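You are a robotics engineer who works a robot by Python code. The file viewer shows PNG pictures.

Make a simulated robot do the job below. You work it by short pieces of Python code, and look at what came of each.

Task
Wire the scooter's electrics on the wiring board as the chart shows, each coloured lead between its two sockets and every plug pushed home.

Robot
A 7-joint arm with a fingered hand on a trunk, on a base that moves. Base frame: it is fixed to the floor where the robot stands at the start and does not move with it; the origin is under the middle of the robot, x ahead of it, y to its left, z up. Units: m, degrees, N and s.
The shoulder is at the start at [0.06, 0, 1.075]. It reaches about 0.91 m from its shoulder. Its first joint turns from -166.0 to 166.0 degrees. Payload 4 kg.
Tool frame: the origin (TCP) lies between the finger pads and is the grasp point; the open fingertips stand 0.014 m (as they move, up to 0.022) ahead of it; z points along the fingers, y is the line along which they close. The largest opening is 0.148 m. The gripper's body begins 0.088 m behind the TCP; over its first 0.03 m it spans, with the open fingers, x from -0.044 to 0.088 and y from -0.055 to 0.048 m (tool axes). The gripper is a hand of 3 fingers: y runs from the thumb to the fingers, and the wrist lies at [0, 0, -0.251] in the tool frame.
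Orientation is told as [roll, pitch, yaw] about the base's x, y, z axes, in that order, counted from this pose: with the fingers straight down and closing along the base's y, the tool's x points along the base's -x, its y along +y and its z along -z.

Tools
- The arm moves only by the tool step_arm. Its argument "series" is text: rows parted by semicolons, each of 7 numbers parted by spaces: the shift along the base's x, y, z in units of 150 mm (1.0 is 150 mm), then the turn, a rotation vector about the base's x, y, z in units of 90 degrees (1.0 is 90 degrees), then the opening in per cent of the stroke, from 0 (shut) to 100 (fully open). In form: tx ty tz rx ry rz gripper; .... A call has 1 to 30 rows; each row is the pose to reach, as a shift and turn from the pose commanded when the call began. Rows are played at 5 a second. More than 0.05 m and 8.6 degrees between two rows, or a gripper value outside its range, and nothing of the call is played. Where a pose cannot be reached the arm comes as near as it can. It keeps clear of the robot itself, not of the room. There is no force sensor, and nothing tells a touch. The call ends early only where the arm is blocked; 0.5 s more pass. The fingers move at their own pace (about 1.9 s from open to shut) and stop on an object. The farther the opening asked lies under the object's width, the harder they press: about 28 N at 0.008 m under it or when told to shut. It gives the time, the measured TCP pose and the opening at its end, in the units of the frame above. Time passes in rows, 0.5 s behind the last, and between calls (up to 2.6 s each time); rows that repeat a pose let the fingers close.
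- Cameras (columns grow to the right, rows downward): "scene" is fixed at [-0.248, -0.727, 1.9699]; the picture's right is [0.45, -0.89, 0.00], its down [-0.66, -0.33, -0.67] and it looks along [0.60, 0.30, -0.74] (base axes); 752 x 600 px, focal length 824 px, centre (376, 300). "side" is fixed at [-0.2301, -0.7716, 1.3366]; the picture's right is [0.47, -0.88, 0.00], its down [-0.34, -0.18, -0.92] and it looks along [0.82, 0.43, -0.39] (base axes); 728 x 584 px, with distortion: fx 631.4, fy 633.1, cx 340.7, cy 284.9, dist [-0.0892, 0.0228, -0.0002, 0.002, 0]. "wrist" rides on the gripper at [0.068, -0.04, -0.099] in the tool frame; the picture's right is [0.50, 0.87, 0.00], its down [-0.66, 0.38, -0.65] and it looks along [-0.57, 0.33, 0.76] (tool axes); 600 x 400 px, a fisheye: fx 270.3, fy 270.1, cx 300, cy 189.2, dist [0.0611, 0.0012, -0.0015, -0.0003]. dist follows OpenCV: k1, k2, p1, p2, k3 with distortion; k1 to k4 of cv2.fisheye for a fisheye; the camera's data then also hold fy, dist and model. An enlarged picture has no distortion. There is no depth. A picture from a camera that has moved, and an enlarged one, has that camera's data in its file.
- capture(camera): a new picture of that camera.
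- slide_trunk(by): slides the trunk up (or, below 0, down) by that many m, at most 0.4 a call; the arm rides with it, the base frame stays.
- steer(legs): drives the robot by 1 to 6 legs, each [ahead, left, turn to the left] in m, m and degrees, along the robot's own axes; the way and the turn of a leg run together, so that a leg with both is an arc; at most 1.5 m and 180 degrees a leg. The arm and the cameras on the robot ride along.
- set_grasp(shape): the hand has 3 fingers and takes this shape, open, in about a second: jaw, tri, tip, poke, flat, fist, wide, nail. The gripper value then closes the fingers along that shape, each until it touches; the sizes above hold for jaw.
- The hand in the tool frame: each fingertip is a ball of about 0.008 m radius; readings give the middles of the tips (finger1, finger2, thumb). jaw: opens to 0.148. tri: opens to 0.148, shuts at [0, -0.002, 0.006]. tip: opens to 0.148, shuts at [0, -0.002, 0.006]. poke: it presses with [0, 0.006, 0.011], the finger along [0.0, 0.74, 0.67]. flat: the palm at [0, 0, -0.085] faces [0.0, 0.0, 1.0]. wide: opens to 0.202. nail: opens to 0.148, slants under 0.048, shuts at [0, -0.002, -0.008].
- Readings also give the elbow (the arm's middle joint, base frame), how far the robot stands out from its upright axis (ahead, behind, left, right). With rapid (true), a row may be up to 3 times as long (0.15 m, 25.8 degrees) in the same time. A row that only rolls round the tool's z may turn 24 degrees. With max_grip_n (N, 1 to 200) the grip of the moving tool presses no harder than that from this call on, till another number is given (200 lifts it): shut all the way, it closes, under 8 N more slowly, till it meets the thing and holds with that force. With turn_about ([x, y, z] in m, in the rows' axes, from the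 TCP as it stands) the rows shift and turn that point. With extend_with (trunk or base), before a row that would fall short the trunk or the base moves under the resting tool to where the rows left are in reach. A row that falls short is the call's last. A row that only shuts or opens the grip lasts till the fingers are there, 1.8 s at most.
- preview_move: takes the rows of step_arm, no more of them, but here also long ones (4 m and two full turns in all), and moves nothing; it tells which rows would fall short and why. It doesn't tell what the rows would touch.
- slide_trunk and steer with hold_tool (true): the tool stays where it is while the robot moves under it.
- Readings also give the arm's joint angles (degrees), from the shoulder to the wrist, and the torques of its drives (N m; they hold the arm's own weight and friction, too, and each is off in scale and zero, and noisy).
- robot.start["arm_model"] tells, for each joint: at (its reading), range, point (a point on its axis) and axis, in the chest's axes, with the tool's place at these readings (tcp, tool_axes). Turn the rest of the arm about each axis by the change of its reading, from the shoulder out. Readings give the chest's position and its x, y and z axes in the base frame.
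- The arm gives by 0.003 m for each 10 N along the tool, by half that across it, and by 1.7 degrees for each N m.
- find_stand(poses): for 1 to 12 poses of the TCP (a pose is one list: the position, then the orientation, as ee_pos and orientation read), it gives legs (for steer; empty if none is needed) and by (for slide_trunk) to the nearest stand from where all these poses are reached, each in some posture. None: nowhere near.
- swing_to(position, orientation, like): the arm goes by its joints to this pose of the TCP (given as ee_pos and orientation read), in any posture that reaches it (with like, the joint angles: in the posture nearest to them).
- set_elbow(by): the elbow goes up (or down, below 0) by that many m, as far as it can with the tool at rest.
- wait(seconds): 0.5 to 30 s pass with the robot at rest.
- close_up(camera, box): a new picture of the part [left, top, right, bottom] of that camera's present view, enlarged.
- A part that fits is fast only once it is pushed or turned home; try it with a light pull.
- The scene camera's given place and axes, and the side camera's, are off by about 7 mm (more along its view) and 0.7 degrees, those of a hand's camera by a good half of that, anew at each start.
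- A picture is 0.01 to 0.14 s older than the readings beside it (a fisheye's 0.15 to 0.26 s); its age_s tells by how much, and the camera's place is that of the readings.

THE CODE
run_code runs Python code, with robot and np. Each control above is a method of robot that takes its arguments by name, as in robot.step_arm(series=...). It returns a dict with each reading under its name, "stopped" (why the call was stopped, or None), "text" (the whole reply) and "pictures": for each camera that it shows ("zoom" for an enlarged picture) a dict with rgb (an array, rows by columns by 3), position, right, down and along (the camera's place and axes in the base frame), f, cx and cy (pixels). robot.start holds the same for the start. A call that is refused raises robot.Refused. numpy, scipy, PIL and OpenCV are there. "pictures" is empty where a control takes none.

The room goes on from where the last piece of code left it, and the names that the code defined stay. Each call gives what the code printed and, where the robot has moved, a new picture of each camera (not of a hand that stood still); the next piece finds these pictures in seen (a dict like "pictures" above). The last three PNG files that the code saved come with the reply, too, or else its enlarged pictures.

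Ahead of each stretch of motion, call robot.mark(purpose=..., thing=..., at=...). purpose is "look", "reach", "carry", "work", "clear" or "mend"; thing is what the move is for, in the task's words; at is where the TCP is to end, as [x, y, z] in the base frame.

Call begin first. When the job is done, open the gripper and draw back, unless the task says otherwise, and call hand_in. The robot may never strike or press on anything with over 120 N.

Request:
begin()

```text
The code runs in /workdir/runs/start0.
time_s: 0.0
ee_pos: [0.1186, -0.2915, 1.0688]
orientation: [-0.1, 0.0, 0.0]
opening: 0.1479
shape: jaw
fingertips: [[0.0708, 0.041, 0.0067], [-0.0707, 0.0413, 0.0057], [-0.0004, -0.0827, 0.0062]]
joint angles: [-2.5, -27.0, -62.5, 121.7, -24.9, 73.1, -139.5]
joint torques: [0.03, 4.23, 3.29, -4.84, 0.02, 0.04, -0.06]
elbow: [-0.0743, -0.0381, 1.3787]
trunk travel left (down, up): [-0.51, 0.08]
robot x, y, heading: [-0.0002, -0.0025, 0.0]
stands out: [0.261, 0.285, 0.331, 0.382]
chest position: [-0.0007, 0.0004, 1.0737]
chest axes: [[1.0, 0.0, 0.0001], [0.0, 1.0, 0.0], [-0.0001, 0.0, 1.0]]
at 0 s; pictures: scene, wrist, side
```

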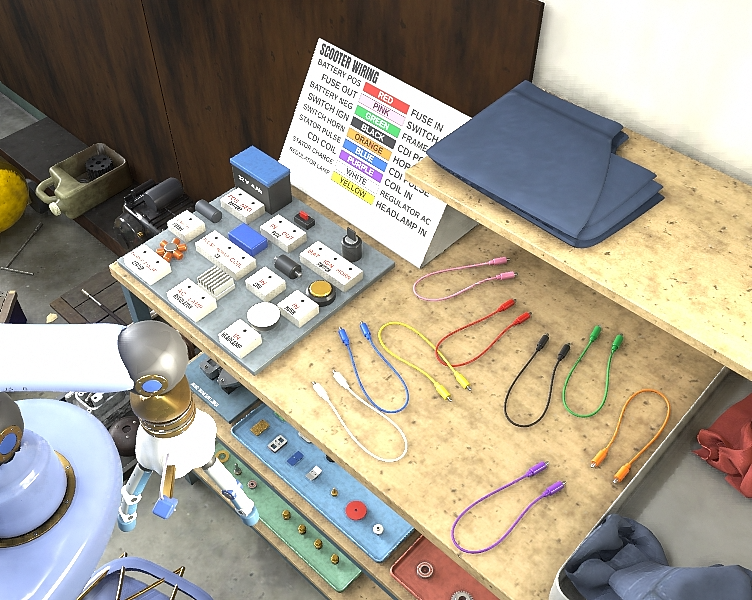

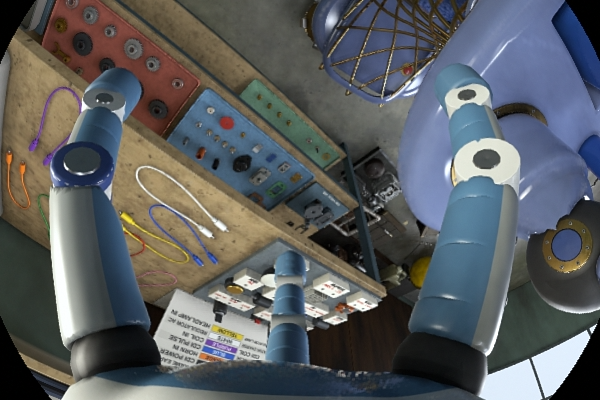

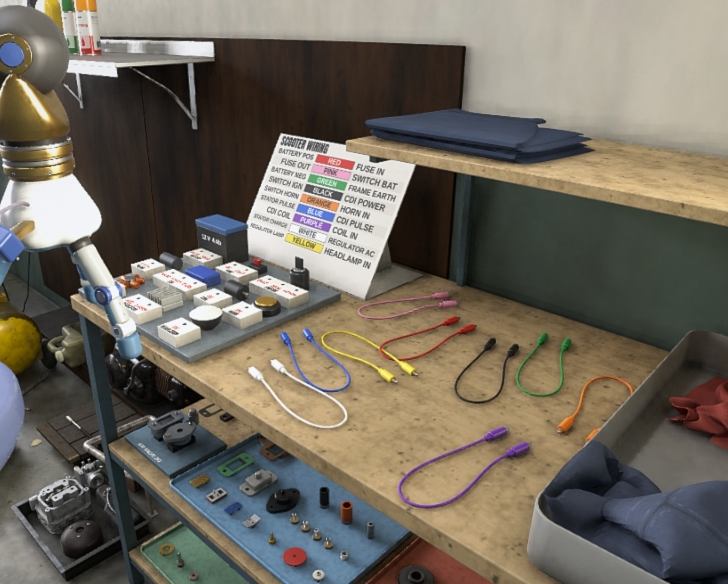

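```python
from PIL import Image
print(robot.start.keys())
print(robot.start['arm_model'])
for k,v in robot.start['pictures'].items():
    print(k,{a:b for a,b in v.items() if a!='rgb'})
def save(p,n):
    Image.fromarray(p['rgb']).save(n)
r=robot.close_up(camera='side',box=[240,125,430,300]); save(r['pictures']['zoom'],'a.png'); print(r['text'])
r=robot.close_up(camera='scene',box=[100,140,400,380]); save(r['pictures']['zoom'],'b.png'); print({a:b for a,b in r['pictures']['zoom'].items() if a!='rgb'})
r=robot.close_up(camera='side',box=[100,200,350,370]); save(r['pictures']['zoom'],'c.png')
```

```text
dict_keys(['stopped', 'text', 'time_s', 'ee_pos', 'orientation', 'opening', 'shape', 'fingertips', 'joint angles', 'joint torques', 'elbow', 'trunk travel left (down, up)', 'robot x, y, heading', 'stands out', 'chest position', 'chest axes', 'pictures', 'arm_model'])
{'at': [-2.48, -27.02, -62.47, 121.73, -24.9, 73.15, -139.52], 'range': [[-164.0, 164.0], [-84.0, 118.0], [-147.0, 147.0], [2.0, 147.0], [-164.0, 164.0], [-115.0, 115.0], [-172.0, 172.0]], 'point': [[0.0601, 0.0, -0.1617], [0.0601, 0.0, 0.0002], [0.0143, -0.002, 0.0902], [-0.0763, -0.0383, 0.3077], [-0.0174, -0.131, 0.3094], [0.1192, -0.291, 0.2456], [0.1192, -0.291, 0.1756]], 'axis': [[-0.0001, 0.0, -1.0], [-0.0433, 0.9991, 0.0], [-0.4539, -0.0197, 0.8909], [0.7692, 0.496, 0.4029], [0.6212, -0.728, -0.29], [0.7607, 0.6492, -0.0001], [-0.0001, 0.0, -1.0]], 'slides': [False, False, False, False, False, False, False], 'tcp': [0.1192, -0.291, -0.005], 'tool_axes': [[-1.0, 0.0, 0.0001], [0.0, 1.0, 0.0], [-0.0001, 0.0, -1.0]]}
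scene {'position': array([-0.248 , -0.727 ,  1.9699]), 'right': array([ 0.4515, -0.8923,  0.    ]), 'down': array([-0.6586, -0.3333, -0.6746]), 'along': array([ 0.602 ,  0.3046, -0.7381]), 'f': 824.2, 'cx': 376.0, 'cy': 300.0, 'age_s': 0.033}
wrist {'position': array([ 0.0506, -0.3311,  1.1687]), 'right': array([-5.006e-01,  8.657e-01, -5.000e-04]), 'down': array([0.6545, 0.3788, 0.6543]), 'along': array([ 0.5666,  0.3272, -0.7562]), 'f': 270.3, 'cx': 300.0, 'cy': 189.2, 'fy': 270.1, 'dist': array([ 0.0611,  0.0012, -0.0015, -0.0003]), 'model': 'fisheye', 'age_s': 0.206}
side {'position': array([-0.2301, -0.7716,  1.3366]), 'right': array([ 0.4678, -0.8838,  0.    ]), 'down': array([-0.3417, -0.1808, -0.9223]), 'along': array([ 0.8151,  0.4314, -0.3866]), 'f': 631.4, 'cx': 340.7, 'cy': 284.9, 'fy': 633.1, 'dist': array([-0.0892,  0.0228, -0.0002,  0.002 ,  0.    ]), 'model': 'radial', 'age_s': 0.027}
3.30 times; it has an f, cx and cy of its own
{'position': array([-0.248 , -0.727 ,  1.9699]), 'right': array([ 0.4515, -0.8923,  0.    ]), 'down': array([-0.6586, -0.3333, -0.6746]), 'along': array([ 0.602 ,  0.3046, -0.7381]), 'f': 2060.6, 'cx': 691.0, 'cy': 400.0, 'age_s': 0.033}
at 0 s; pictures: a.png, b.png, c.png
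```

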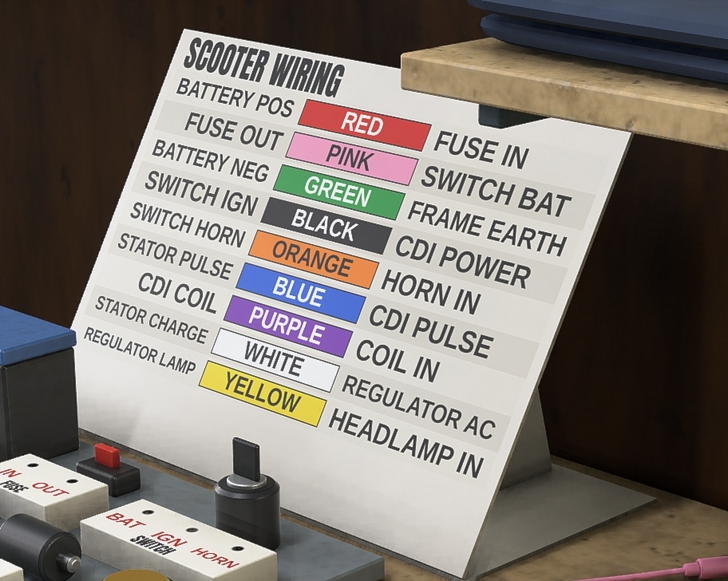

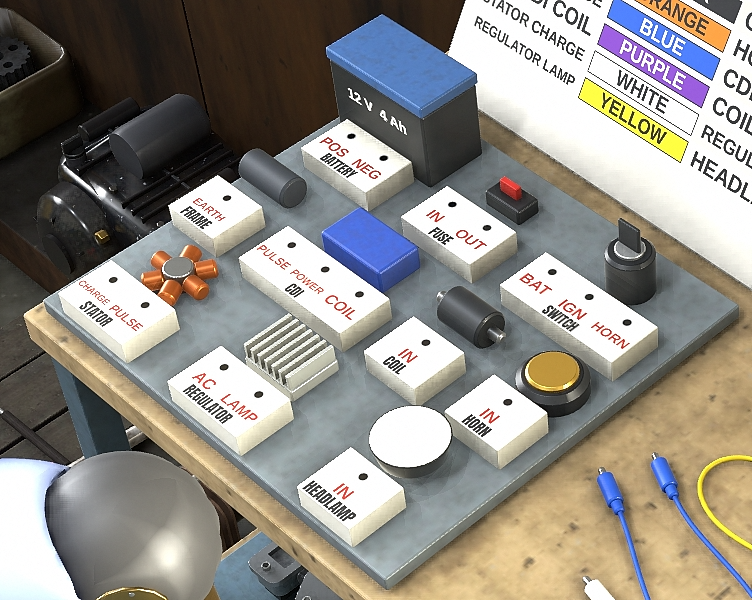

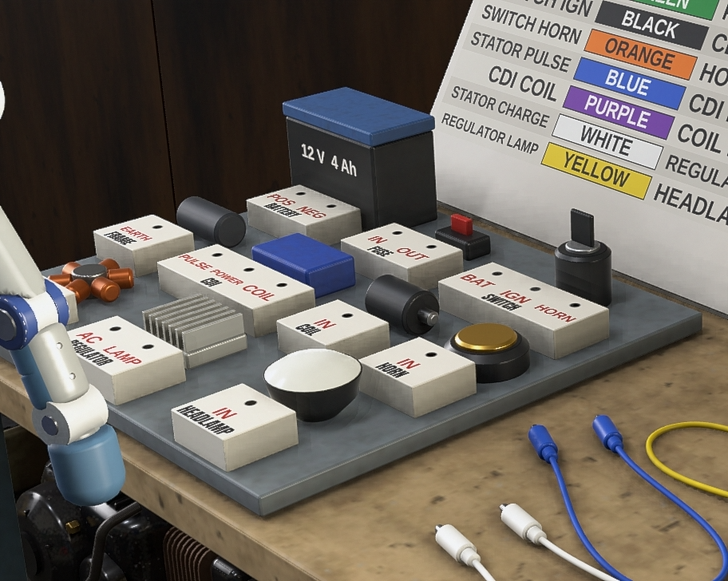

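```python
import pickle
Z={}
def zoom(cam,box,name):
    r=robot.close_up(camera=cam,box=box); p=r['pictures']['zoom']; Z[name]=p; save(p,name+'.png'); return p
zoom('scene',[295,305,420,405],'s1')
zoom('side',[235,315,356,412],'d1')
zoom('scene',[420,240,640,420],'s2')
```

```text
at 0 s; pictures: s1.png, d1.png, s2.png
```

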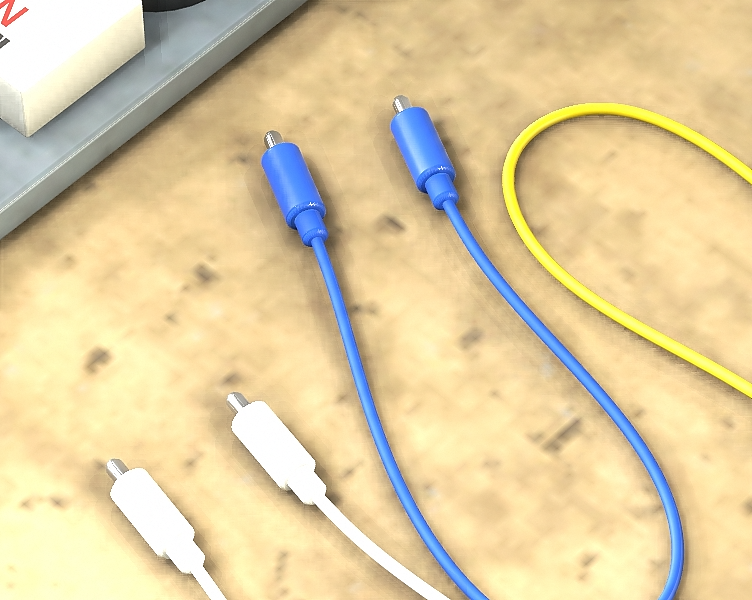

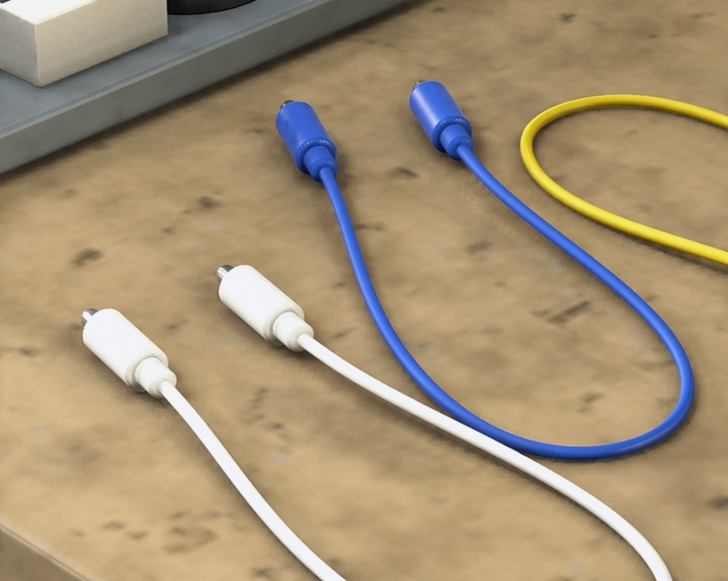

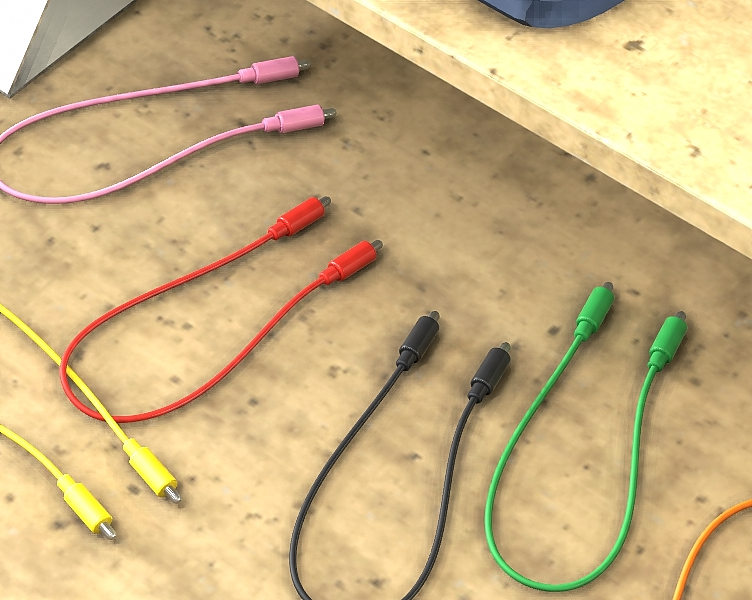

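```python
import cv2
from scipy.optimize import least_squares
from scipy.spatial.transform import Rotation as Rot
def axes(p): return np.array([p['right'],p['down'],p['along']],float)
def ray(p,u,v):
    fy=p.get('fy',p['f'])
    x=(u-p['cx'])/p['f']; y=(v-p['cy'])/fy
    m=p.get('model')
    if m=='fisheye':
        K=np.array([[p['f'],0,p['cx']],[0,fy,p['cy']],[0,0,1]])
        td=np.hypot(x,y); t=td; k=p['dist']
        for i in range(20):
            t=td/(1+k[0]*t**2+k[1]*t**4+k[2]*t**6+k[3]*t**8)
        d=np.array([np.sin(t)*x/max(td,1e-9),np.sin(t)*y/max(td,1e-9),np.cos(t)])
    elif m=='radial':
        K=np.array([[p['f'],0,p['cx']],[0,fy,p['cy']],[0,0,1]])
        q=cv2.undistortPoints(np.array([[[u,v]]],float),K,np.array(p['dist']))[0,0]
        d=np.array([q[0],q[1],1])
    else: d=np.array([x,y,1])
    d=axes(p).T@d
    return np.array(p['position'],float),d/np.linalg.norm(d)
def proj(p,X):
    c=axes(p)@(np.array(X,float)-p['position']); fy=p.get('fy',p['f']); m=p.get('model')
    if m=='fisheye':
        r=np.hypot(c[0],c[1]); t=np.arctan2(r,c[2]); k=p['dist']
        td=t*(1+k[0]*t**2+k[1]*t**4+k[2]*t**6+k[3]*t**8)
        return np.array([p['cx']+p['f']*td*c[0]/r,p['cy']+fy*td*c[1]/r])
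    x,y=c[0]/c[2],c[1]/c[2]
    if m=='radial':
        k1,k2,p1,p2,k3=p['dist']; r2=x*x+y*y; s=1+k1*r2+k2*r2**2+k3*r2**3
        x,y=x*s+2*p1*x*y+p2*(r2+2*x*x), y*s+p1*(r2+2*y*y)+2*p2*x*y
    return np.array([p['cx']+p['f']*x,p['cy']+fy*y])
def tri(rays):
    A=np.zeros((3,3));b=np.zeros(3)
    for o,d in rays:
        M=np.eye(3)-np.outer(d,d);A+=M;b+=M@o
    X=np.linalg.solve(A,b)
    return X,[float(np.linalg.norm(np.cross(X-o,d))) for o,d in rays]
def onz(p,u,v,z):
    o,d=ray(p,u,v); return o+d*(z-o[2])/d[2]
zoom('scene',[110,180,380,370],'sb')
zoom('side',[110,235,320,350],'db')
print(Z['sb']['f'],Z['db']['f'],Z['sb']['rgb'].shape,Z['db']['rgb'].shape)
def holes(p,thr=70,amin=15,amax=400):
    g=p['rgb'].astype(float).max(2)
    m=(g<thr).astype(np.uint8)
    n,l,st,c=cv2.connectedComponentsWithStats(m)
    out=[]
    for i in range(1,n):
        x,y,w,h,a=st[i]
        if amin<a<amax and a>0.55*w*h:
            ring=cv2.dilate((l==i).astype(np.uint8),np.ones((9,9)))-cv2.dilate((l==i).astype(np.uint8),np.ones((5,5)))
            mm=np.percentile(p['rgb'].min(2)[ring>0],20)
            if mm>140: out.append((round(c[i][0],1),round(c[i][1],1),w,h,a))
    return out
for n in ['sb','db']:
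    print(n); [print(h) for h in holes(Z[n],100)]
```

```text
2295.7 2152.6 (600, 752, 3) (581, 728, 3)
sb
(np.float64(362.1), np.float64(75.3), np.int32(9), np.int32(6), np.int32(39))
(np.float64(398.0), np.float64(99.8), np.int32(9), np.int32(6), np.int32(40))
(np.float64(223.4), np.float64(144.3), np.int32(8), np.int32(6), np.int32(38))
(np.float64(474.6), np.float64(151.3), np.int32(9), np.int32(6), np.int32(40))
(np.float64(513.1), np.float64(177.3), np.int32(9), np.int32(6), np.int32(43))
(np.float64(295.6), np.float64(196.6), np.int32(10), np.int32(6), np.int32(42))
(np.float64(332.9), np.float64(223.7), np.int32(9), np.int32(6), np.int32(43))
(np.float64(585.8), np.float64(226.6), np.int32(9), np.int32(6), np.int32(44))
(np.float64(96.8), np.float64(235.4), np.int32(10), np.int32(6), np.int32(45))
(np.float64(371.0), np.float64(251.5), np.int32(9), np.int32(6), np.int32(46))
(np.float64(626.9), np.float64(254.5), np.int32(9), np.int32(6), np.int32(47))
(np.float64(132.0), np.float64(263.6), np.int32(9), np.int32(6), np.int32(45))
(np.float64(669.1), np.float64(282.9), np.int32(9), np.int32(7), np.int32(49))
(np.float64(444.9), np.float64(305.3), np.int32(9), np.int32(7), np.int32(49))
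(np.float64(220.3), np.float64(332.8), np.int32(10), np.int32(7), np.int32(50))
(np.float64(258.9), np.float64(363.1), np.int32(9), np.int32(7), np.int32(52))
(np.float64(536.2), np.float64(371.7), np.int32(10), np.int32(7), np.int32(51))
(np.float64(375.3), np.float64(454.8), np.int32(10), np.int32(8), np.int32(57))
db
(np.float64(321.5), np.float64(149.0), np.int32(10), np.int32(3), np.int32(26))
(np.float64(357.4), np.float64(164.0), np.int32(10), np.int32(3), np.int32(27))
(np.float64(150.7), np.float64(188.9), np.int32(11), np.int32(3), np.int32(27))
(np.float64(436.3), np.float64(195.7), np.int32(11), np.int32(4), np.int32(31))
(np.float64(476.9), np.float64(212.2), np.int32(11), np.int32(4), np.int32(32))
(np.float64(222.0), np.float64(221.8), np.int32(11), np.int32(4), np.int32(32))
(np.float64(259.6), np.float64(239.4), np.int32(12), np.int32(4), np.int32(36))
(np.float64(554.8), np.float64(244.2), np.int32(11), np.int32(4), np.int32(33))
(np.float64(298.8), np.float64(257.6), np.int32(12), np.int32(4), np.int32(37))
(np.float64(600.5), np.float64(262.5), np.int32(12), np.int32(4), np.int32(36))
(np.float64(647.7), np.float64(281.6), np.int32(12), np.int32(4), np.int32(40))
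(np.float64(376.7), np.float64(294.0), np.int32(12), np.int32(5), np.int32(43))
(np.float64(100.5), np.float64(309.8), np.int32(12), np.int32(5), np.int32(43))
(np.float64(139.6), np.float64(331.2), np.int32(12), np.int32(5), np.int32(45))
(np.float64(476.3), np.float64(340.6), np.int32(12), np.int32(5), np.int32(45))
(np.float64(261.7), np.float64(398.1), np.int32(14), np.int32(5), np.int32(56))
at 0 s; pictures: sb.png, db.png
```

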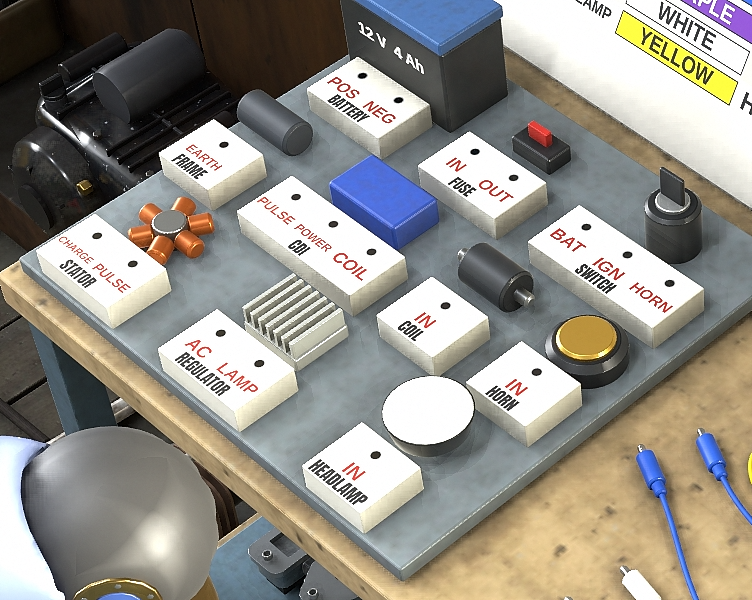

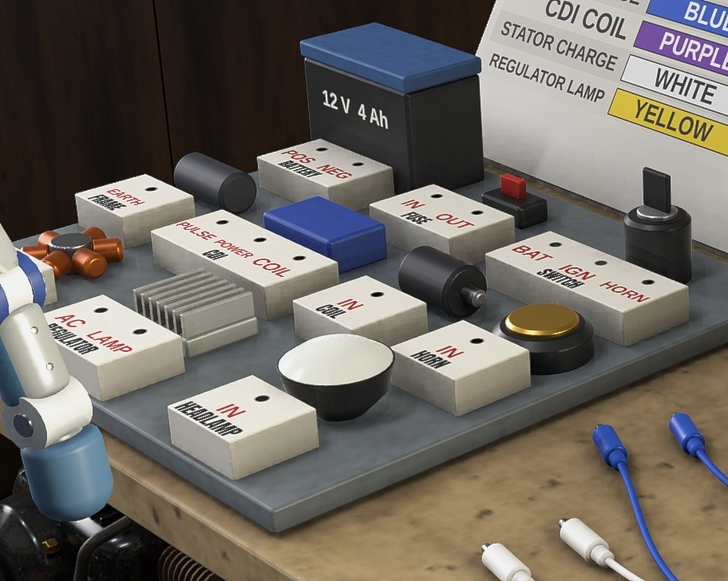

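```python
np.set_printoptions(precision=4,suppress=True,linewidth=150)
hs=dict(BPOS=(362.1,75.3),BNEG=(398,99.8),EARTH=(223.4,144.3),FIN=(474.6,151.3),FOUT=(513.1,177.3),CPULSE=(295.6,196.6),CPOWER=(332.9,223.7),SBAT=(585.8,226.6),CHARGE=(96.8,235.4),CCOIL=(371,251.5),SIGN=(626.9,254.5),SPULSE=(132,263.6),SHORN=(669.1,282.9),COILIN=(444.9,305.3),AC=(220.3,332.8),LAMP=(258.9,363.1),HORNIN=(536.2,371.7),HEADIN=(375.3,454.8))
hd=dict(BPOS=(321.5,149),BNEG=(357.4,164),EARTH=(150.7,188.9),FIN=(436.3,195.7),FOUT=(476.9,212.2),CPULSE=(222,221.8),CPOWER=(259.6,239.4),SBAT=(554.8,244.2),CCOIL=(298.8,257.6),SIGN=(600.5,262.5),SHORN=(647.7,281.6),COILIN=(376.7,294),AC=(100.5,309.8),LAMP=(139.6,331.2),HORNIN=(476.3,340.6),HEADIN=(261.7,398.1))
for k in hd:
    X,e=tri([ray(Z['sb'],*hs[k]),ray(Z['db'],*hd[k])]); print(k,X,np.round(e,4))
zoom('scene',[420,440,600,580],'s3')
zoom('side',[380,270,660,490],'d2')
zoom('side',[380,400,560,520],'d3')
```

```text
BPOS [0.7842 0.1104 0.8687] [0.0025 0.0025]
BNEG [0.773  0.0722 0.8686] [0.0026 0.0026]
EARTH [0.6764 0.156  0.8691] [0.0013 0.0013]
FIN [ 0.7502 -0.0066  0.869 ] [0.0028 0.0028]
FOUT [ 0.7391 -0.0448  0.869 ] [0.0029 0.0029]
CPULSE [0.654  0.0789 0.8695] [0.0014 0.0014]
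CPOWER [0.6428 0.0405 0.8697] [0.0015 0.0015]
SBAT [ 0.7184 -0.1148  0.8693] [0.0032 0.0032]
CCOIL [0.6314 0.002  0.87  ] [0.0016 0.0016]
SIGN [ 0.707  -0.1533  0.8696] [0.0033 0.0033]
SHORN [ 0.6957 -0.1916  0.8699] [0.0035 0.0035]
COILIN [ 0.6103 -0.0699  0.8704] [0.0018 0.0018]
AC [0.5229 0.0475 0.8707] [0.0003 0.0003]
LAMP [0.5117 0.0091 0.8708] [0.0003 0.0003]
HORNIN [ 0.5852 -0.1544  0.871 ] [0.0022 0.0022]
HEADIN [ 0.479  -0.1017  0.872 ] [0.0006 0.0006]
at 0 s; pictures: s3.png, d2.png, d3.png
```

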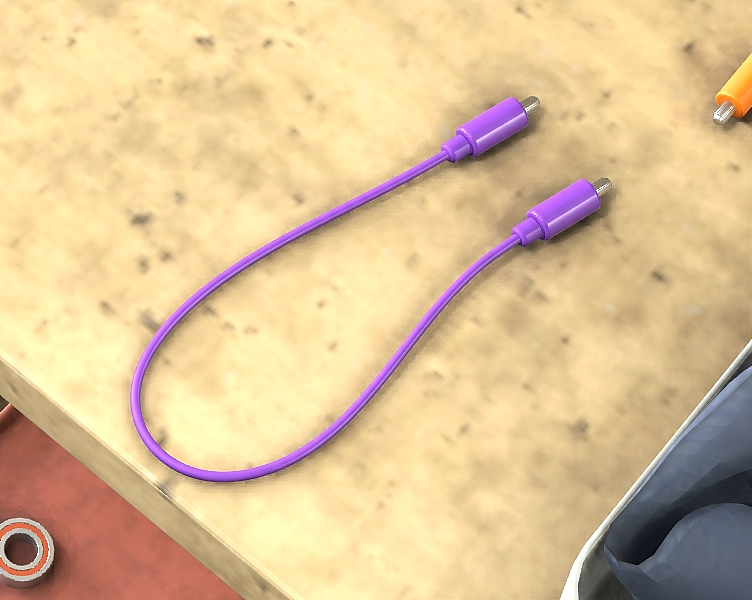

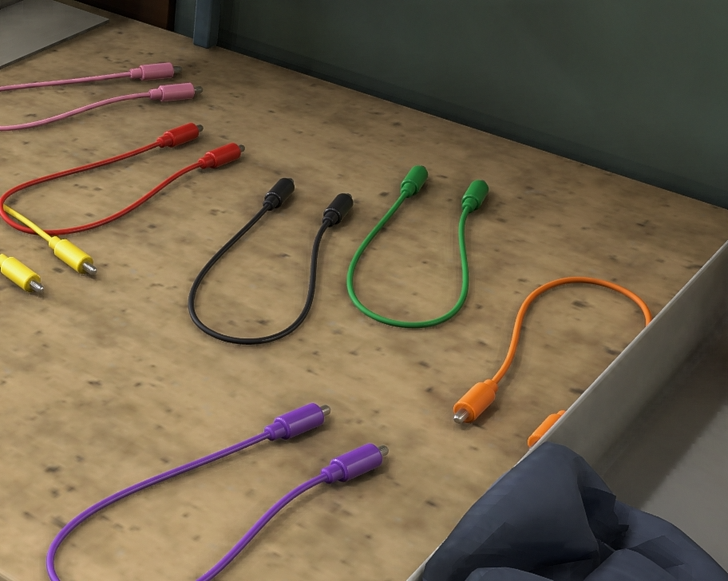

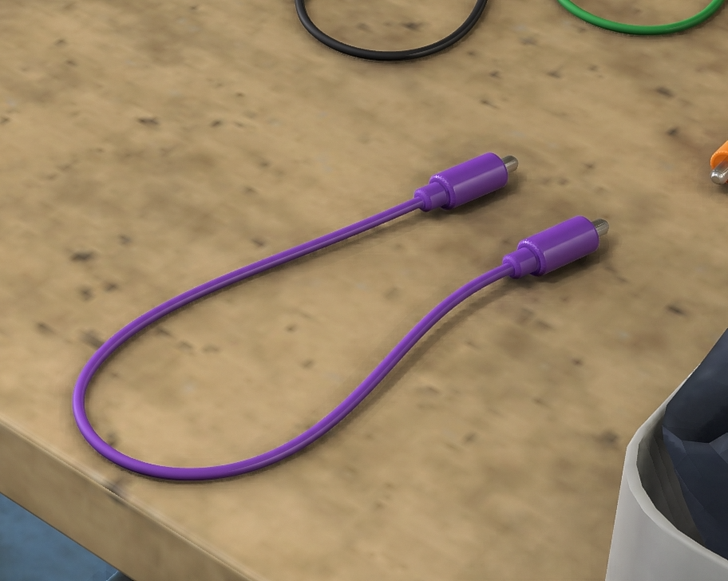

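```python
zoom('scene',[100,410,280,560],'h1')
zoom('side',[0,160,200,380],'h2')
r=robot.capture(camera='wrist'); p=r['pictures']['wrist']
Image.fromarray(p['rgb']).resize((1200,800),Image.LANCZOS).save('h3.png')
print(r['text'])
```

```text
taken
at 0 s; pictures: h1.png, h2.png, h3.png
```

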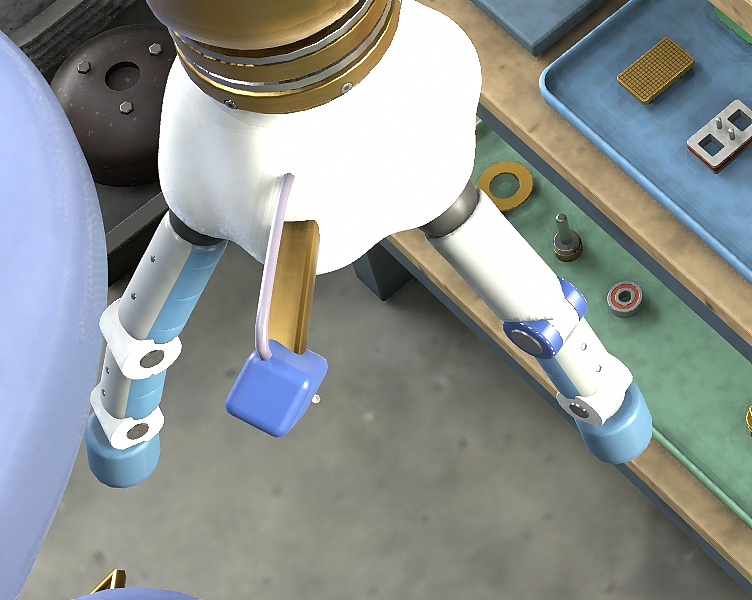

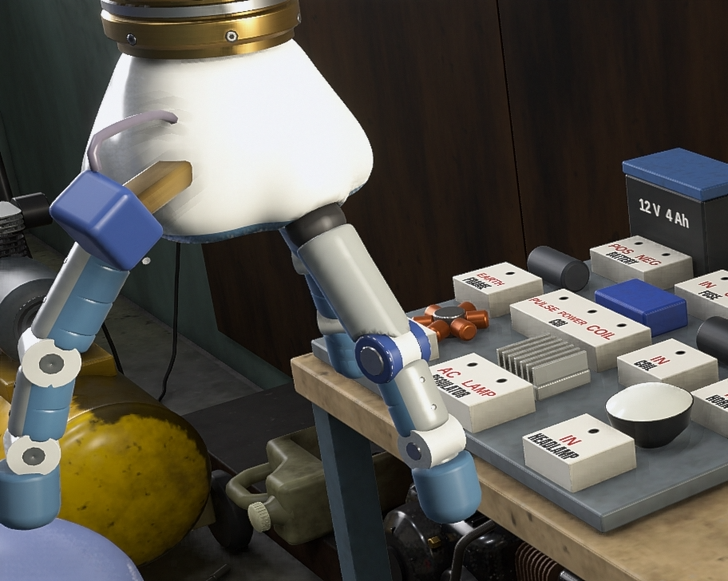

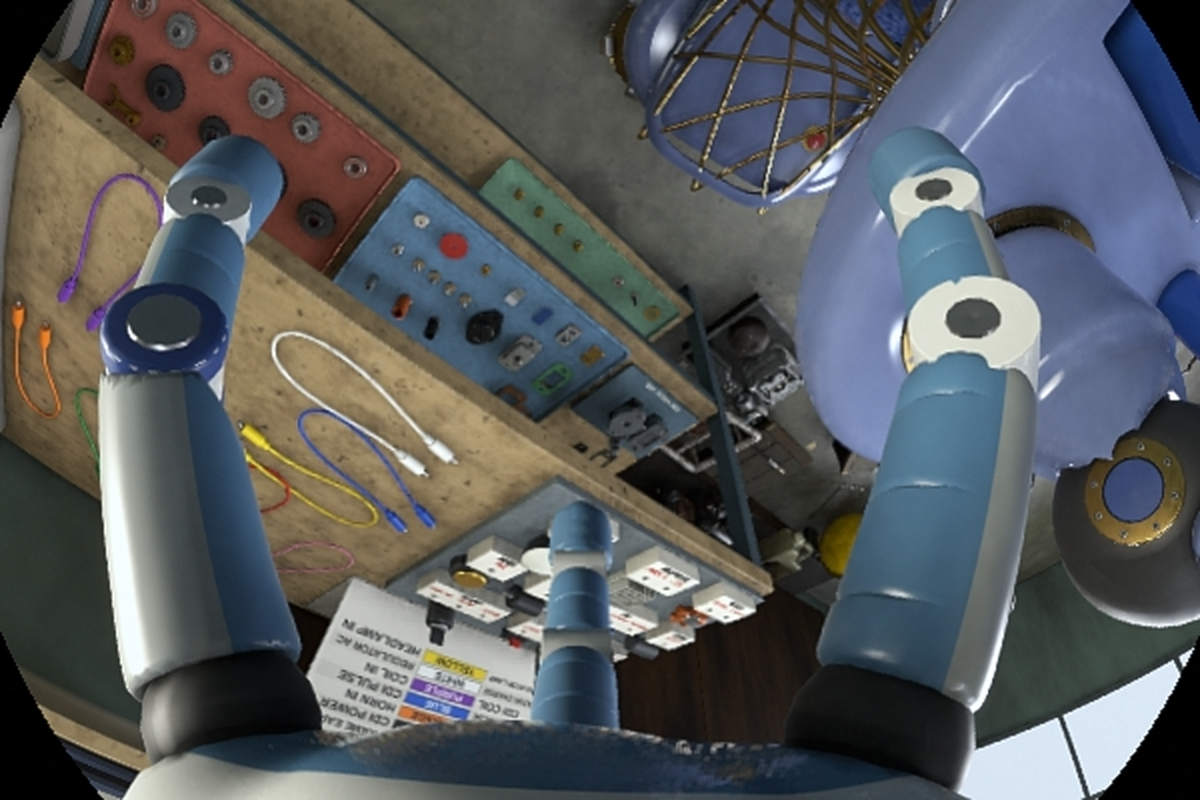

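```python
def big(p,box,name,s=3):
    im=Image.fromarray(p['rgb']).crop(box); im=im.resize((im.width*s,im.height*s),Image.BICUBIC); im.save(name)
p=zoom('side',[70,280,190,376],'h2')
R0=robot.start
def Rtool(o):
    return Rot.from_euler('xyz',o,degrees=True).as_matrix()@np.diag([-1.,1,-1])
for t in R0['fingertips']:
    X=np.array(R0['ee_pos'])+Rtool(R0['orientation'])@np.array(t); print(X,proj(p,X),np.linalg.norm(X-p['position']),p['f'])
p=zoom('scene',[170,450,295,550],'h1')
for t in R0['fingertips']:
    X=np.array(R0['ee_pos'])+Rtool(R0['orientation'])@np.array(t); print(X,proj(p,X),np.linalg.norm(X-p['position']),p['f'])
p=zoom('side',[470,415,540,471],'d4'); print(p['f'])
```

```text
[ 0.0478 -0.2505  1.062 ] [-571.9557  457.8346] 0.6512686872521853 3686.2
[ 0.1893 -0.2502  1.063 ] [163.3816 114.9855] 0.7229007951827612 3686.2
[ 0.119  -0.3742  1.0627] [380.9136 437.3022] 0.595639142220882 3686.2
[ 0.0478 -0.2505  1.062 ] [-214.9041  388.6289] 1.0671314045924483 4945.5
[ 0.1893 -0.2502  1.063 ] [ 190.8703 -143.589 ] 1.1139914455796402 4945.5
[ 0.119  -0.3742  1.0627] [498.1552 352.1587] 1.0402310658907812 4945.5
6348.2
at 0 s; pictures: h2.png, h1.png, d4.png
```

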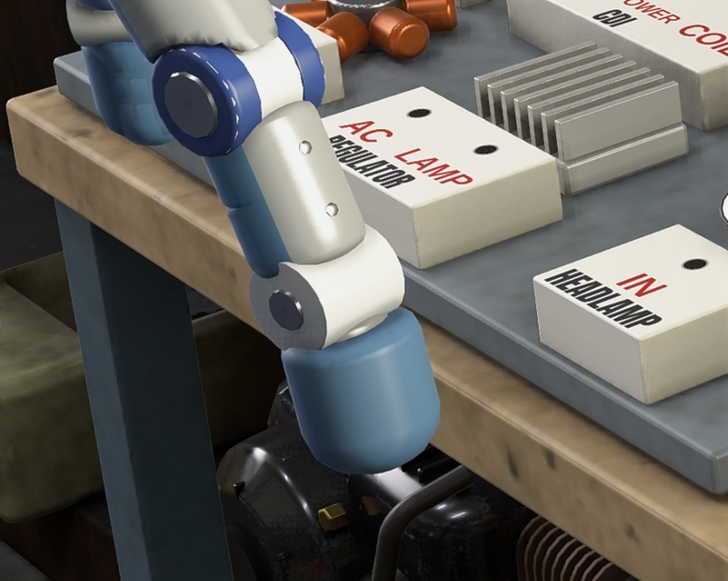

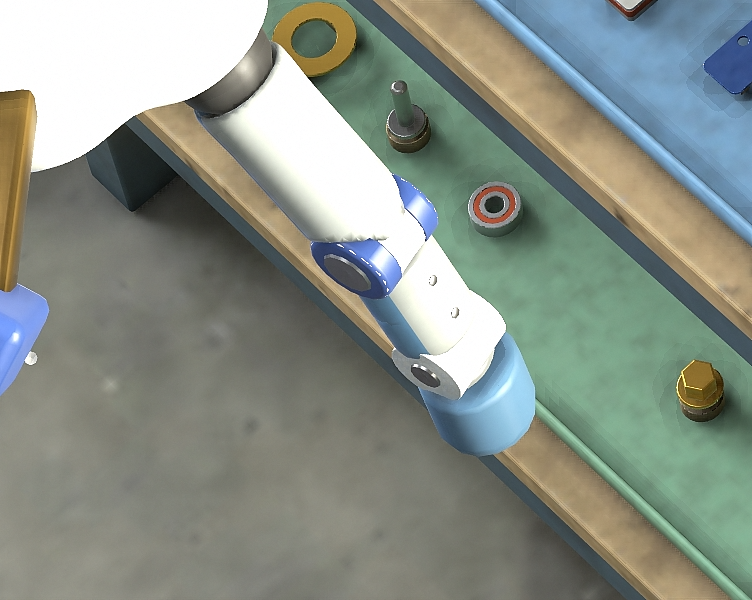

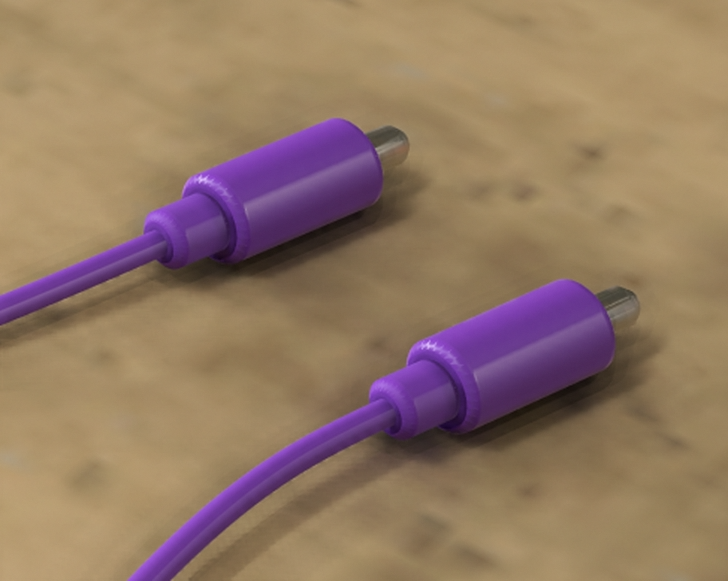

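```python
S0=robot.capture(camera='scene')['pictures']['scene']; D0=robot.capture(camera='side')['pictures']['side']
def t2(a,b): 
    X,e=tri([ray(S0,*a),ray(D0,*b)]); return X,np.round(e[0],4)
print('bench corner',t2((110,266),(71,296)))
print('board corner near',t2((254,374),(189,355)))
print('shelf corner',t2((406,164),(346,140)))
print('chart topleft',t2((319,38),(281,134)))
print('chart bottom right',t2((419,267),(365,299)))
print('battery top',t2((252,146),(217,214)),t2((290,169),(247,225)))
print('key',t2((351,228),(299,258)))
for n,a,b in [('purple1',(537,469),(496,434)),('purple2',(554,488),(517,450)),('white1',(320,391),(256,373)),('white2',(340,379),(278,365)),('blue1',(343,336),(285,338)),('blue2',(365,330),(308,334)),('red1',(507,304),(452,321)),('red2',(522,318),(467,329)),('pink1',(500,261),(440,295)),('pink2',(507,275),(448,303)),('black1',(543,341),(490,343)),('black2',(565,351),(513,350)),('green1',(595,332),(542,338)),('green2',(617,341),(566,344)),('yel1',(443,391),(387,375)),('yel2',(462,380),(406,367)),('or1',(600,457),(566,424))]:
    print(n,t2(a,b))
zt=0.838
print('front edge',[onz(S0,*q,zt) for q in [(110,266),(300,428),(450,552),(505,598)]])
print('shelf edge',[onz(S0,*q,1.15) for q in [(406,164),(580,268),(751,372)]])
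zoom('scene',[540,340,752,600],'s4')
zoom('side',[0,330,400,584],'d5')
```

```text
bench corner (array([0.5256, 0.2432, 0.8334]), np.float64(0.0))
board corner near (array([ 0.414 , -0.163 ,  0.8608]), np.float64(0.0013))
shelf corner (array([ 0.6905, -0.2995,  1.1584]), np.float64(0.0049))
chart topleft (array([1.0662, 0.0734, 1.0859]), np.float64(0.0042))
chart bottom right (array([ 0.7905, -0.29  ,  0.8346]), np.float64(0.0043))
battery top (array([0.8661, 0.126 , 0.9304]), np.float64(0.0027)) (array([0.8398, 0.0213, 0.9266]), np.float64(0.0042))
key (array([ 0.76  , -0.1594,  0.9072]), np.float64(0.0039))
purple1 (array([ 0.4623, -0.6408,  0.845 ]), np.float64(0.007))
purple2 (array([ 0.4433, -0.6741,  0.8436]), np.float64(0.0079))
white1 (array([ 0.4412, -0.272 ,  0.8457]), np.float64(0.0008))
white2 (array([ 0.4776, -0.2893,  0.846 ]), np.float64(0.0019))
blue1 (array([ 0.5664, -0.2461,  0.8416]), np.float64(0.0026))
blue2 (array([ 0.5953, -0.2749,  0.843 ]), np.float64(0.003))
red1 (array([ 0.7759, -0.4745,  0.8349]), np.float64(0.0062))
red2 (array([ 0.7537, -0.5107,  0.8371]), np.float64(0.0073))
pink1 (array([ 0.8707, -0.4206,  0.8389]), np.float64(0.0092))
pink2 (array([ 0.8419, -0.4466,  0.8385]), np.float64(0.0087))
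black1 (array([ 0.7177, -0.5625,  0.8388]), np.float64(0.0078))
black2 (array([ 0.7151, -0.6034,  0.8368]), np.float64(0.0087))
green1 (array([ 0.783 , -0.6375,  0.8357]), np.float64(0.0088))
green2 (array([ 0.7817, -0.6785,  0.8344]), np.float64(0.0088))
yel1 (array([ 0.5334, -0.4522,  0.8445]), np.float64(0.005))
yel2 (array([ 0.5674, -0.4706,  0.8458]), np.float64(0.0066))
or1 (array([ 0.5294, -0.7203,  0.843 ]), np.float64(0.0086))
front edge [array([0.5224, 0.2393, 0.838 ]), array([ 0.3672, -0.277 ,  0.838 ]), array([ 0.2808, -0.5801,  0.838 ]), array([ 0.2529, -0.6758,  0.838 ])]
shelf edge [array([ 0.7031, -0.2991,  1.15  ]), array([ 0.6035, -0.6156,  1.15  ]), array([ 0.5234, -0.8612,  1.15  ])]
at 0 s; pictures: s4.png, d5.png
```

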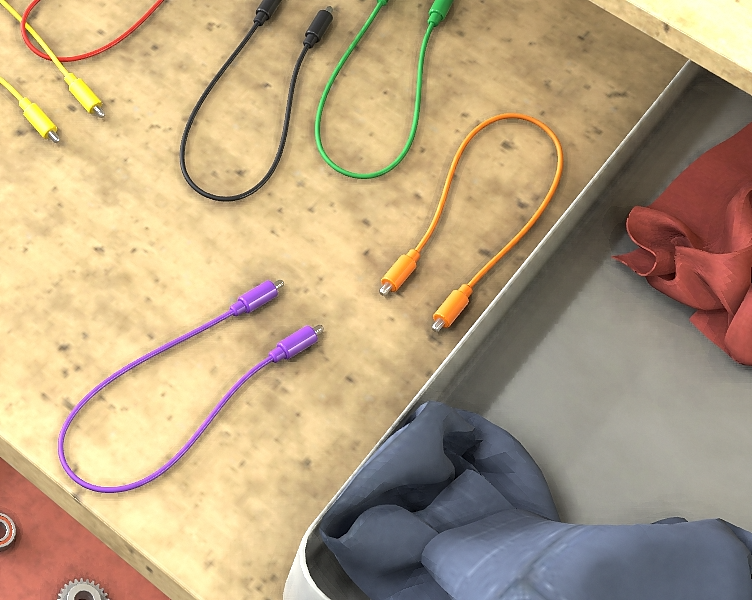

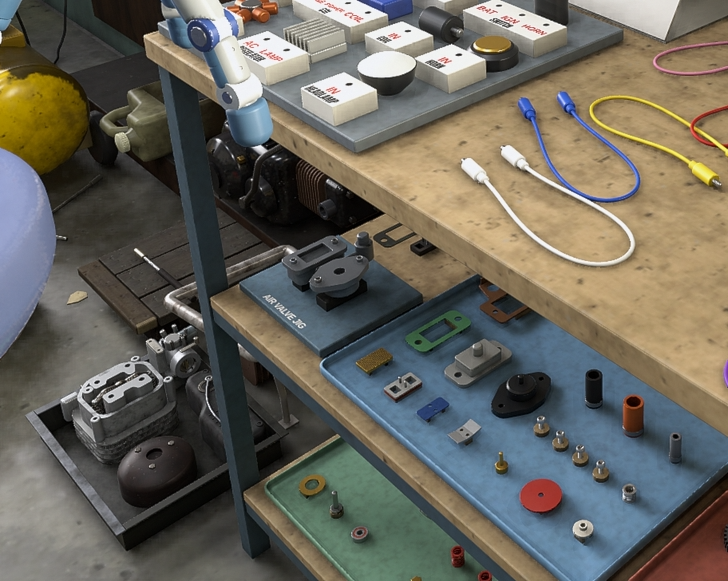

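```python
import time
NOM={'scene':S0,'side':D0}
def zoom_at(cam,uv,half=None,base=None):
    W,H={'scene':(752,600),'side':(728,584),'wrist':(600,400)}[cam]
    hw,hh=(W/12,H/12) if half is None else (half,half*H/W)
    u=min(max(uv[0],hw),W-hw); v=min(max(uv[1],hh),H-hh)
    r=robot.close_up(camera=cam,box=[int(round(u-hw)),int(round(v-hh)),int(round(u+hw)),int(round(v+hh))])
    p=r['pictures']['zoom']; p['cam']=cam; return p
def blob(p,uv,rad):
    # sub-pixel centre of dark hole near uv
    g=p['rgb'].astype(float).max(2); H,W=g.shape
    x0,x1,y0,y1=int(uv[0]-rad),int(uv[0]+rad)+1,int(uv[1]-rad),int(uv[1]+rad)+1
    if x0<0 or y0<0 or x1>W or y1>H: return None
    w=g[y0:y1,x0:x1]; hi=np.percentile(w,70); lo=w.min()
    if hi-lo<60: return None
    m=(w<(hi+lo)/2).astype(np.uint8)
    n,l,st,c=cv2.connectedComponentsWithStats(m)
    best=None
    for i in range(1,n):
        if st[i,4]<8: continue
        d=np.hypot(c[i][0]+x0-uv[0],c[i][1]+y0-uv[1])
        if best is None or d<best[0]: best=(d,i)
    if best is None: return None
    i=best[1]; x,y,ww,hh,a=st[i]
    if x==0 or y==0 or x+ww>=w.shape[1] or y+hh>=w.shape[0]: return None
    mm=(l==i).astype(np.uint8)
    cs,_=cv2.findContours(mm,cv2.RETR_EXTERNAL,cv2.CHAIN_APPROX_NONE); cv2.drawContours(mm,cs,-1,1,-1)
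    ys,xs=np.nonzero(mm); C=np.cov(np.array([xs,ys])); ev=4*np.sqrt(np.linalg.eigvalsh(C))
    return np.array([xs.mean()+x0+.5,ys.mean()+y0+.5]),ev,mm.sum()/(np.pi/4*ev[0]*ev[1])
OBS=[]
t0=time.time()
for cam,src,hh in (('scene','sb',hs),('side','db',hd)):
    for k,uv in hh.items():
        X=onz(Z[src],uv[0]+.5,uv[1]+.5,0.87)
        p=zoom_at(cam,proj(NOM[cam],X)); b=blob(p,proj(p,X),22)
        if b is None: print('miss',cam,k); continue
        print(cam,k,b[0]-proj(p,X),b[1]/p['f']*np.linalg.norm(X-p['position'])*1000,round(b[2],2))
        OBS.append(dict(cam=cam,p={a:v for a,v in p.items() if a!='rgb'},uv=b[0],id=k,sig=0.6))
print(time.time()-t0)
save(p,'a.png')
```

```text
scene BPOS [-0.135   0.3612] [4.2459 6.7738] 1.0
scene BNEG [0.1918 0.3571] [4.3016 6.8149] 0.99
scene EARTH [0.2525 0.19  ] [4.411  6.8022] 1.0
scene FIN [-0.1999  0.3836] [4.401 6.641] 0.99
scene FOUT [0.1341 0.4944] [4.4925 6.6955] 0.99
scene CPULSE [0.0296 0.4172] [4.4882 6.8228] 0.99
scene CPOWER [-0.0836  0.5233] [4.541  6.7976] 1.0
scene SBAT [0.2614 0.3871] [4.577  6.5517] 1.0
scene CHARGE [-0.0716  0.3855] [4.57   7.0666] 1.0
scene CCOIL [0.1506 0.32  ] [4.6275 6.7928] 1.0
scene SIGN [0.3694 0.1662] [4.6252 6.5694] 0.99
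scene SPULSE [0.6823 0.0354] [4.6124 7.0077] 0.99
scene SHORN [0.2225 0.3185] [4.6431 6.5866] 1.0
scene COILIN [0.4344 0.3631] [4.7056 6.6756] 1.0
scene AC [-0.0346  0.1753] [4.7418 6.8604] 1.0
scene LAMP [-0.054   0.4065] [4.8088 6.8603] 1.0
scene HORNIN [0.1318 0.1958] [4.8007 6.6468] 0.99
scene HEADIN [-0.1824  0.1663] [4.9806 6.7149] 1.0
side BPOS [-0.406  -0.0672] [2.2459 6.7853] 0.99
side BNEG [ 0.0744 -0.4884] [2.1858 6.6649] 0.98
side EARTH [-0.0198 -0.8147] [2.3849 7.1508] 0.99
side FIN [-0.4924 -0.2918] [2.236  6.8827] 0.99
side FOUT [-0.4219 -0.2201] [2.2957 6.8968] 0.99
side CPULSE [-0.5189 -0.3126] [2.2435 7.1081] 0.99
side CPOWER [-0.2296 -0.4394] [2.4397 7.1193] 1.0
side SBAT [ 0.3598 -0.3558] [2.4425 6.7762] 0.99
side CCOIL [-0.2664 -0.228 ] [2.5051 7.0603] 0.99
side SIGN [-0.2596 -0.2349] [2.6151 6.6057] 1.0
side SHORN [-0.1446 -0.2422] [2.5049 6.5286] 0.99
side COILIN [-0.0102 -0.3638] [2.6542 6.7453] 0.99
side AC [ 0.2421 -0.0928] [2.6101 7.1504] 1.0
side LAMP [-0.0699 -0.5205] [2.7839 7.3321] 1.0
side HORNIN [-0.0068 -0.4664] [2.7583 6.7334] 0.99
side HEADIN [-0.1792 -0.165 ] [2.9614 7.0062] 1.0
57.00257205963135
at 0 s; pictures: a.png
```

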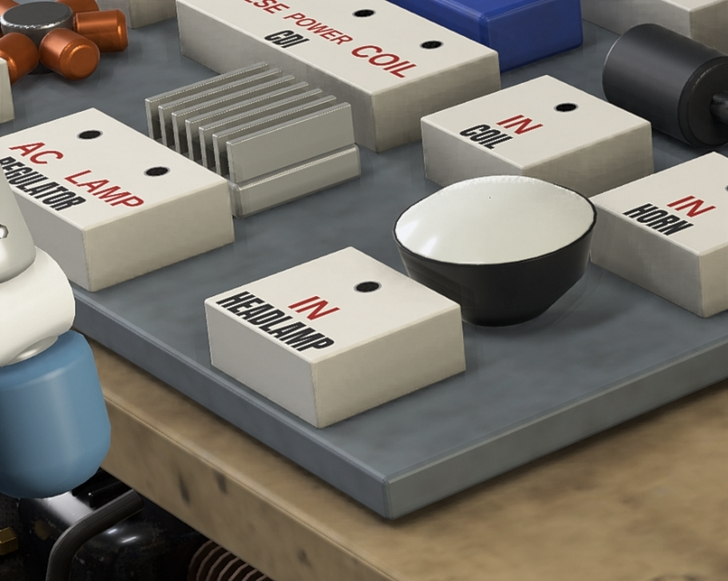

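```python
from scipy.spatial import ConvexHull
from scipy.ndimage import map_coordinates, gaussian_filter
def projN(p,X):
    c=(np.atleast_2d(X)-p['position'])@axes(p).T; fy=p.get('fy',p['f']); m=p.get('model')
    if m=='fisheye':
        r=np.hypot(c[:,0],c[:,1]); t=np.arctan2(r,c[:,2]); k=p['dist']
        td=t*(1+k[0]*t**2+k[1]*t**4+k[2]*t**6+k[3]*t**8)
        return np.c_[p['cx']+p['f']*td*c[:,0]/r,p['cy']+fy*td*c[:,1]/r]
    x,y=c[:,0]/c[:,2],c[:,1]/c[:,2]
    if m=='radial':
        k1,k2,p1,p2,k3=p['dist']; r2=x*x+y*y; s=1+k1*r2+k2*r2**2+k3*r2**3
        x,y=x*s+2*p1*x*y+p2*(r2+2*x*x), y*s+p1*(r2+2*y*y)+2*p2*x*y
    return np.c_[p['cx']+p['f']*x,p['cy']+fy*y]
def unit(v): v=np.array(v,float); return v/np.linalg.norm(v)
DIM=dict(rb=.007,Lb=.028,rt=.0047,Lt=.010,rp=.0027,Lp=.012,fb=.0012,fp=.0022)
TH=np.linspace(0,2*np.pi,36,endpoint=False)
def parts(D):
    q=np.radians([0,30,60,90])
    f=D['fb']; body=[(-f+f*np.sin(t),D['rb']-f+f*np.cos(t)) for t in q]+[(-D['Lb']+f-f*np.sin(t),D['rb']-f+f*np.cos(t)) for t in q]
    boot=[(-D['Lb'],D['rt'])]+[(-D['Lb']-D['Lt']+f-f*np.sin(t),D['rt']-f+f*np.cos(t)) for t in q]
    f=D['fp']; pin=[(0,D['rp'])]+[(D['Lp']-f+f*np.sin(t),D['rp']-f+f*np.cos(t)) for t in q]
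    return [np.array(body),np.array(boot),np.array(pin)]
def hulls(p,P,a,D=None):
    D=D or DIM; a=unit(a); e1=unit(np.cross(a,P-p['position'])); e2=np.cross(a,e1)
    ring=np.outer(np.cos(TH),e1)+np.outer(np.sin(TH),e2); out=[]
    for pr in parts(D):
        X=(P+pr[:,0,None,None]*a+pr[:,1,None,None]*ring[None]).reshape(-1,3)
        uv=projN(p,X); h=ConvexHull(uv); out.append((uv[h.vertices],h.equations))
    return out
def sd(h,q): return (q@h[1][:,:2].T+h[1][:,2]).max(1)
def samples(H,step):
    out=[]
    for i,h in enumerate(H):
        V=np.vstack([h[0],h[0][:1]]); s=np.r_[0,np.cumsum(np.linalg.norm(np.diff(V,axis=0),axis=1))]
        t=np.arange(0,s[-1],step); q=np.c_[np.interp(t,s,V[:,0]),np.interp(t,s,V[:,1])]
        n=h[1][(q@h[1][:,:2].T+h[1][:,2]).argmax(1),:2]
        ok=np.ones(len(q),bool)
        for j,g in enumerate(H):
            if j!=i: ok&=sd(g,q)>step*.5
        out.append((q[ok],n[ok]))
    return out
def feat(p):
    if 'ft' not in p:
        x=np.log(p['rgb'].astype(np.float32)+12); m=x.mean(2,keepdims=True)
        p['ft']=gaussian_filter(np.concatenate([(x-m)*2.0,m*1.0],2),(0.8,0.8,0))
    return p['ft']
def edges(p,q,n,rng,thr=0.035):
    F=feat(p); t=np.arange(-rng-1,rng+1.01,.5)
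    xy=q[:,None,:]+t[None,:,None]*n[:,None,:]-.5
    v=np.stack([map_coordinates(F[...,c],[xy[...,1],xy[...,0]],order=1,mode='nearest') for c in range(4)],-1)
    g=np.linalg.norm(v[:,4:]-v[:,:-4],axis=2)/2; tt=t[2:-2]
    k=(g*np.exp(-.5*(tt/rng)**2)).argmax(1); gm=g[np.arange(len(q)),k]
    ok=(gm>thr)&(k>0)&(k<len(tt)-1)&(q[:,0]>2)&(q[:,1]>2)&(q[:,0]<F.shape[1]-2)&(q[:,1]<F.shape[0]-2)
    return q+tt[k][:,None]*n,ok
def fitplug(pics,x0,model,rngs=(.003,.002,.0012,.0007,.0005),prior=None,vis=None,use=(0,1,2)):
    # model(x,i)->(P,a,D) for picture i
    x=np.array(x0,float)
    for rg in rngs:
        E=[]
        for i,p in enumerate(pics):
            P,a,D=model(x,i); sc=p['f']/np.linalg.norm(P-p['position'])
            H=hulls(p,P,a,D); e=[]
            for j,(q,n) in enumerate(samples(H,.0008*sc)):
                if len(q)==0 or j not in use: e.append(np.zeros((0,2))); continue
                z,ok=edges(p,q,n,max(2.5,rg*sc))
                if vis is not None: ok&=vis(p,q,P)
                e.append(z[ok])
            E.append((e,sc))
        def res(x):
            r=[]
            for i,p in enumerate(pics):
                H=hulls(p,*model(x,i)); e,sc=E[i]
                r+=[sd(H[j],e[j])/sc*1000 for j in range(3) if len(e[j])]
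            if prior is not None: r.append(prior(x))
            return np.concatenate(r)
        s=least_squares(res,x,loss='cauchy',f_scale=max(.15,rg*150),x_scale=1.,diff_step=None,jac=lambda x:np.array([(res(x+d)-res(x-d))/(2e-5) for d in np.eye(len(x))*1e-5]).T,max_nfev=15)
        x=s.x
    return x,np.median(np.abs(s.fun)),len(s.fun),E
def overlay(p,P,a,D=None,e=None,size=360,half=.036):
    im=p['rgb'].copy(); sc=p['f']/np.linalg.norm(P-p['position']); c=projN(p,P-unit(a)*.013)[0]; h=half*sc; k=size/(2*h)
    M=np.array([[k,0,-(c[0]-h)*k+.5*k-.5],[0,k,-(c[1]-h)*k+.5*k-.5]]); im=cv2.warpAffine(im,M,(size,size),flags=cv2.INTER_LINEAR)
    for q,n in samples(hulls(p,P,a,D),.001*sc):
        for z in q: cv2.circle(im,tuple(np.round(((z-(c-h))*k-.5)*8).astype(int)),8,(0,255,255),-1,cv2.LINE_AA,3)
    return im
def sheet(ims,name,nc=3):
    ims=list(ims)
    while len(ims)%nc: ims.append(np.zeros_like(ims[0]))
    Image.fromarray(np.vstack([np.hstack(ims[i:i+nc]) for i in range(0,len(ims),nc)])).save(name)
# tip and boot end pixels (scene picture) of each plug
PL0=dict(purple1=((549,464),(526,477)),purple2=((566,483),(542,497)),white1=((313,382),(328,401)),white2=((333,371),(349,388)),blue1=((340,327),(348,345)),blue2=((361,321),(370,339)),
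 red1=((516,299),(500,310)),red2=((532,312),(514,324)),pink1=((511,260),(490,263)),pink2=((518,274),(497,278)),black1=((548,333),(538,350)),black2=((569,343),(559,359)),
 green1=((599,324),(590,341)),green2=((621,333),(612,350)),yellow1=((453,402),(437,383)),yellow2=((473,390),(455,372)),orange1=((591,467),(607,448)),orange2=((614,485),(630,464)))
PP={};FIT={}
for k in ['purple1','purple2','yellow1','red2']:
    A=onz(S0,*PL0[k][0],.843);B=onz(S0,*PL0[k][1],.843); a=unit(A-B); P=(A+B)/2+a*.013
    PP[k]=[zoom_at('scene',proj(S0,P-a*.013)),zoom_at('side',proj(D0,P-a*.013))]
    FIT[k]=(P,a)
sheet([overlay(p,*FIT[k],half=.05) for k in PP for p in PP[k]],'a.png',4)
```

```text
at 0 s; pictures: a.png
```

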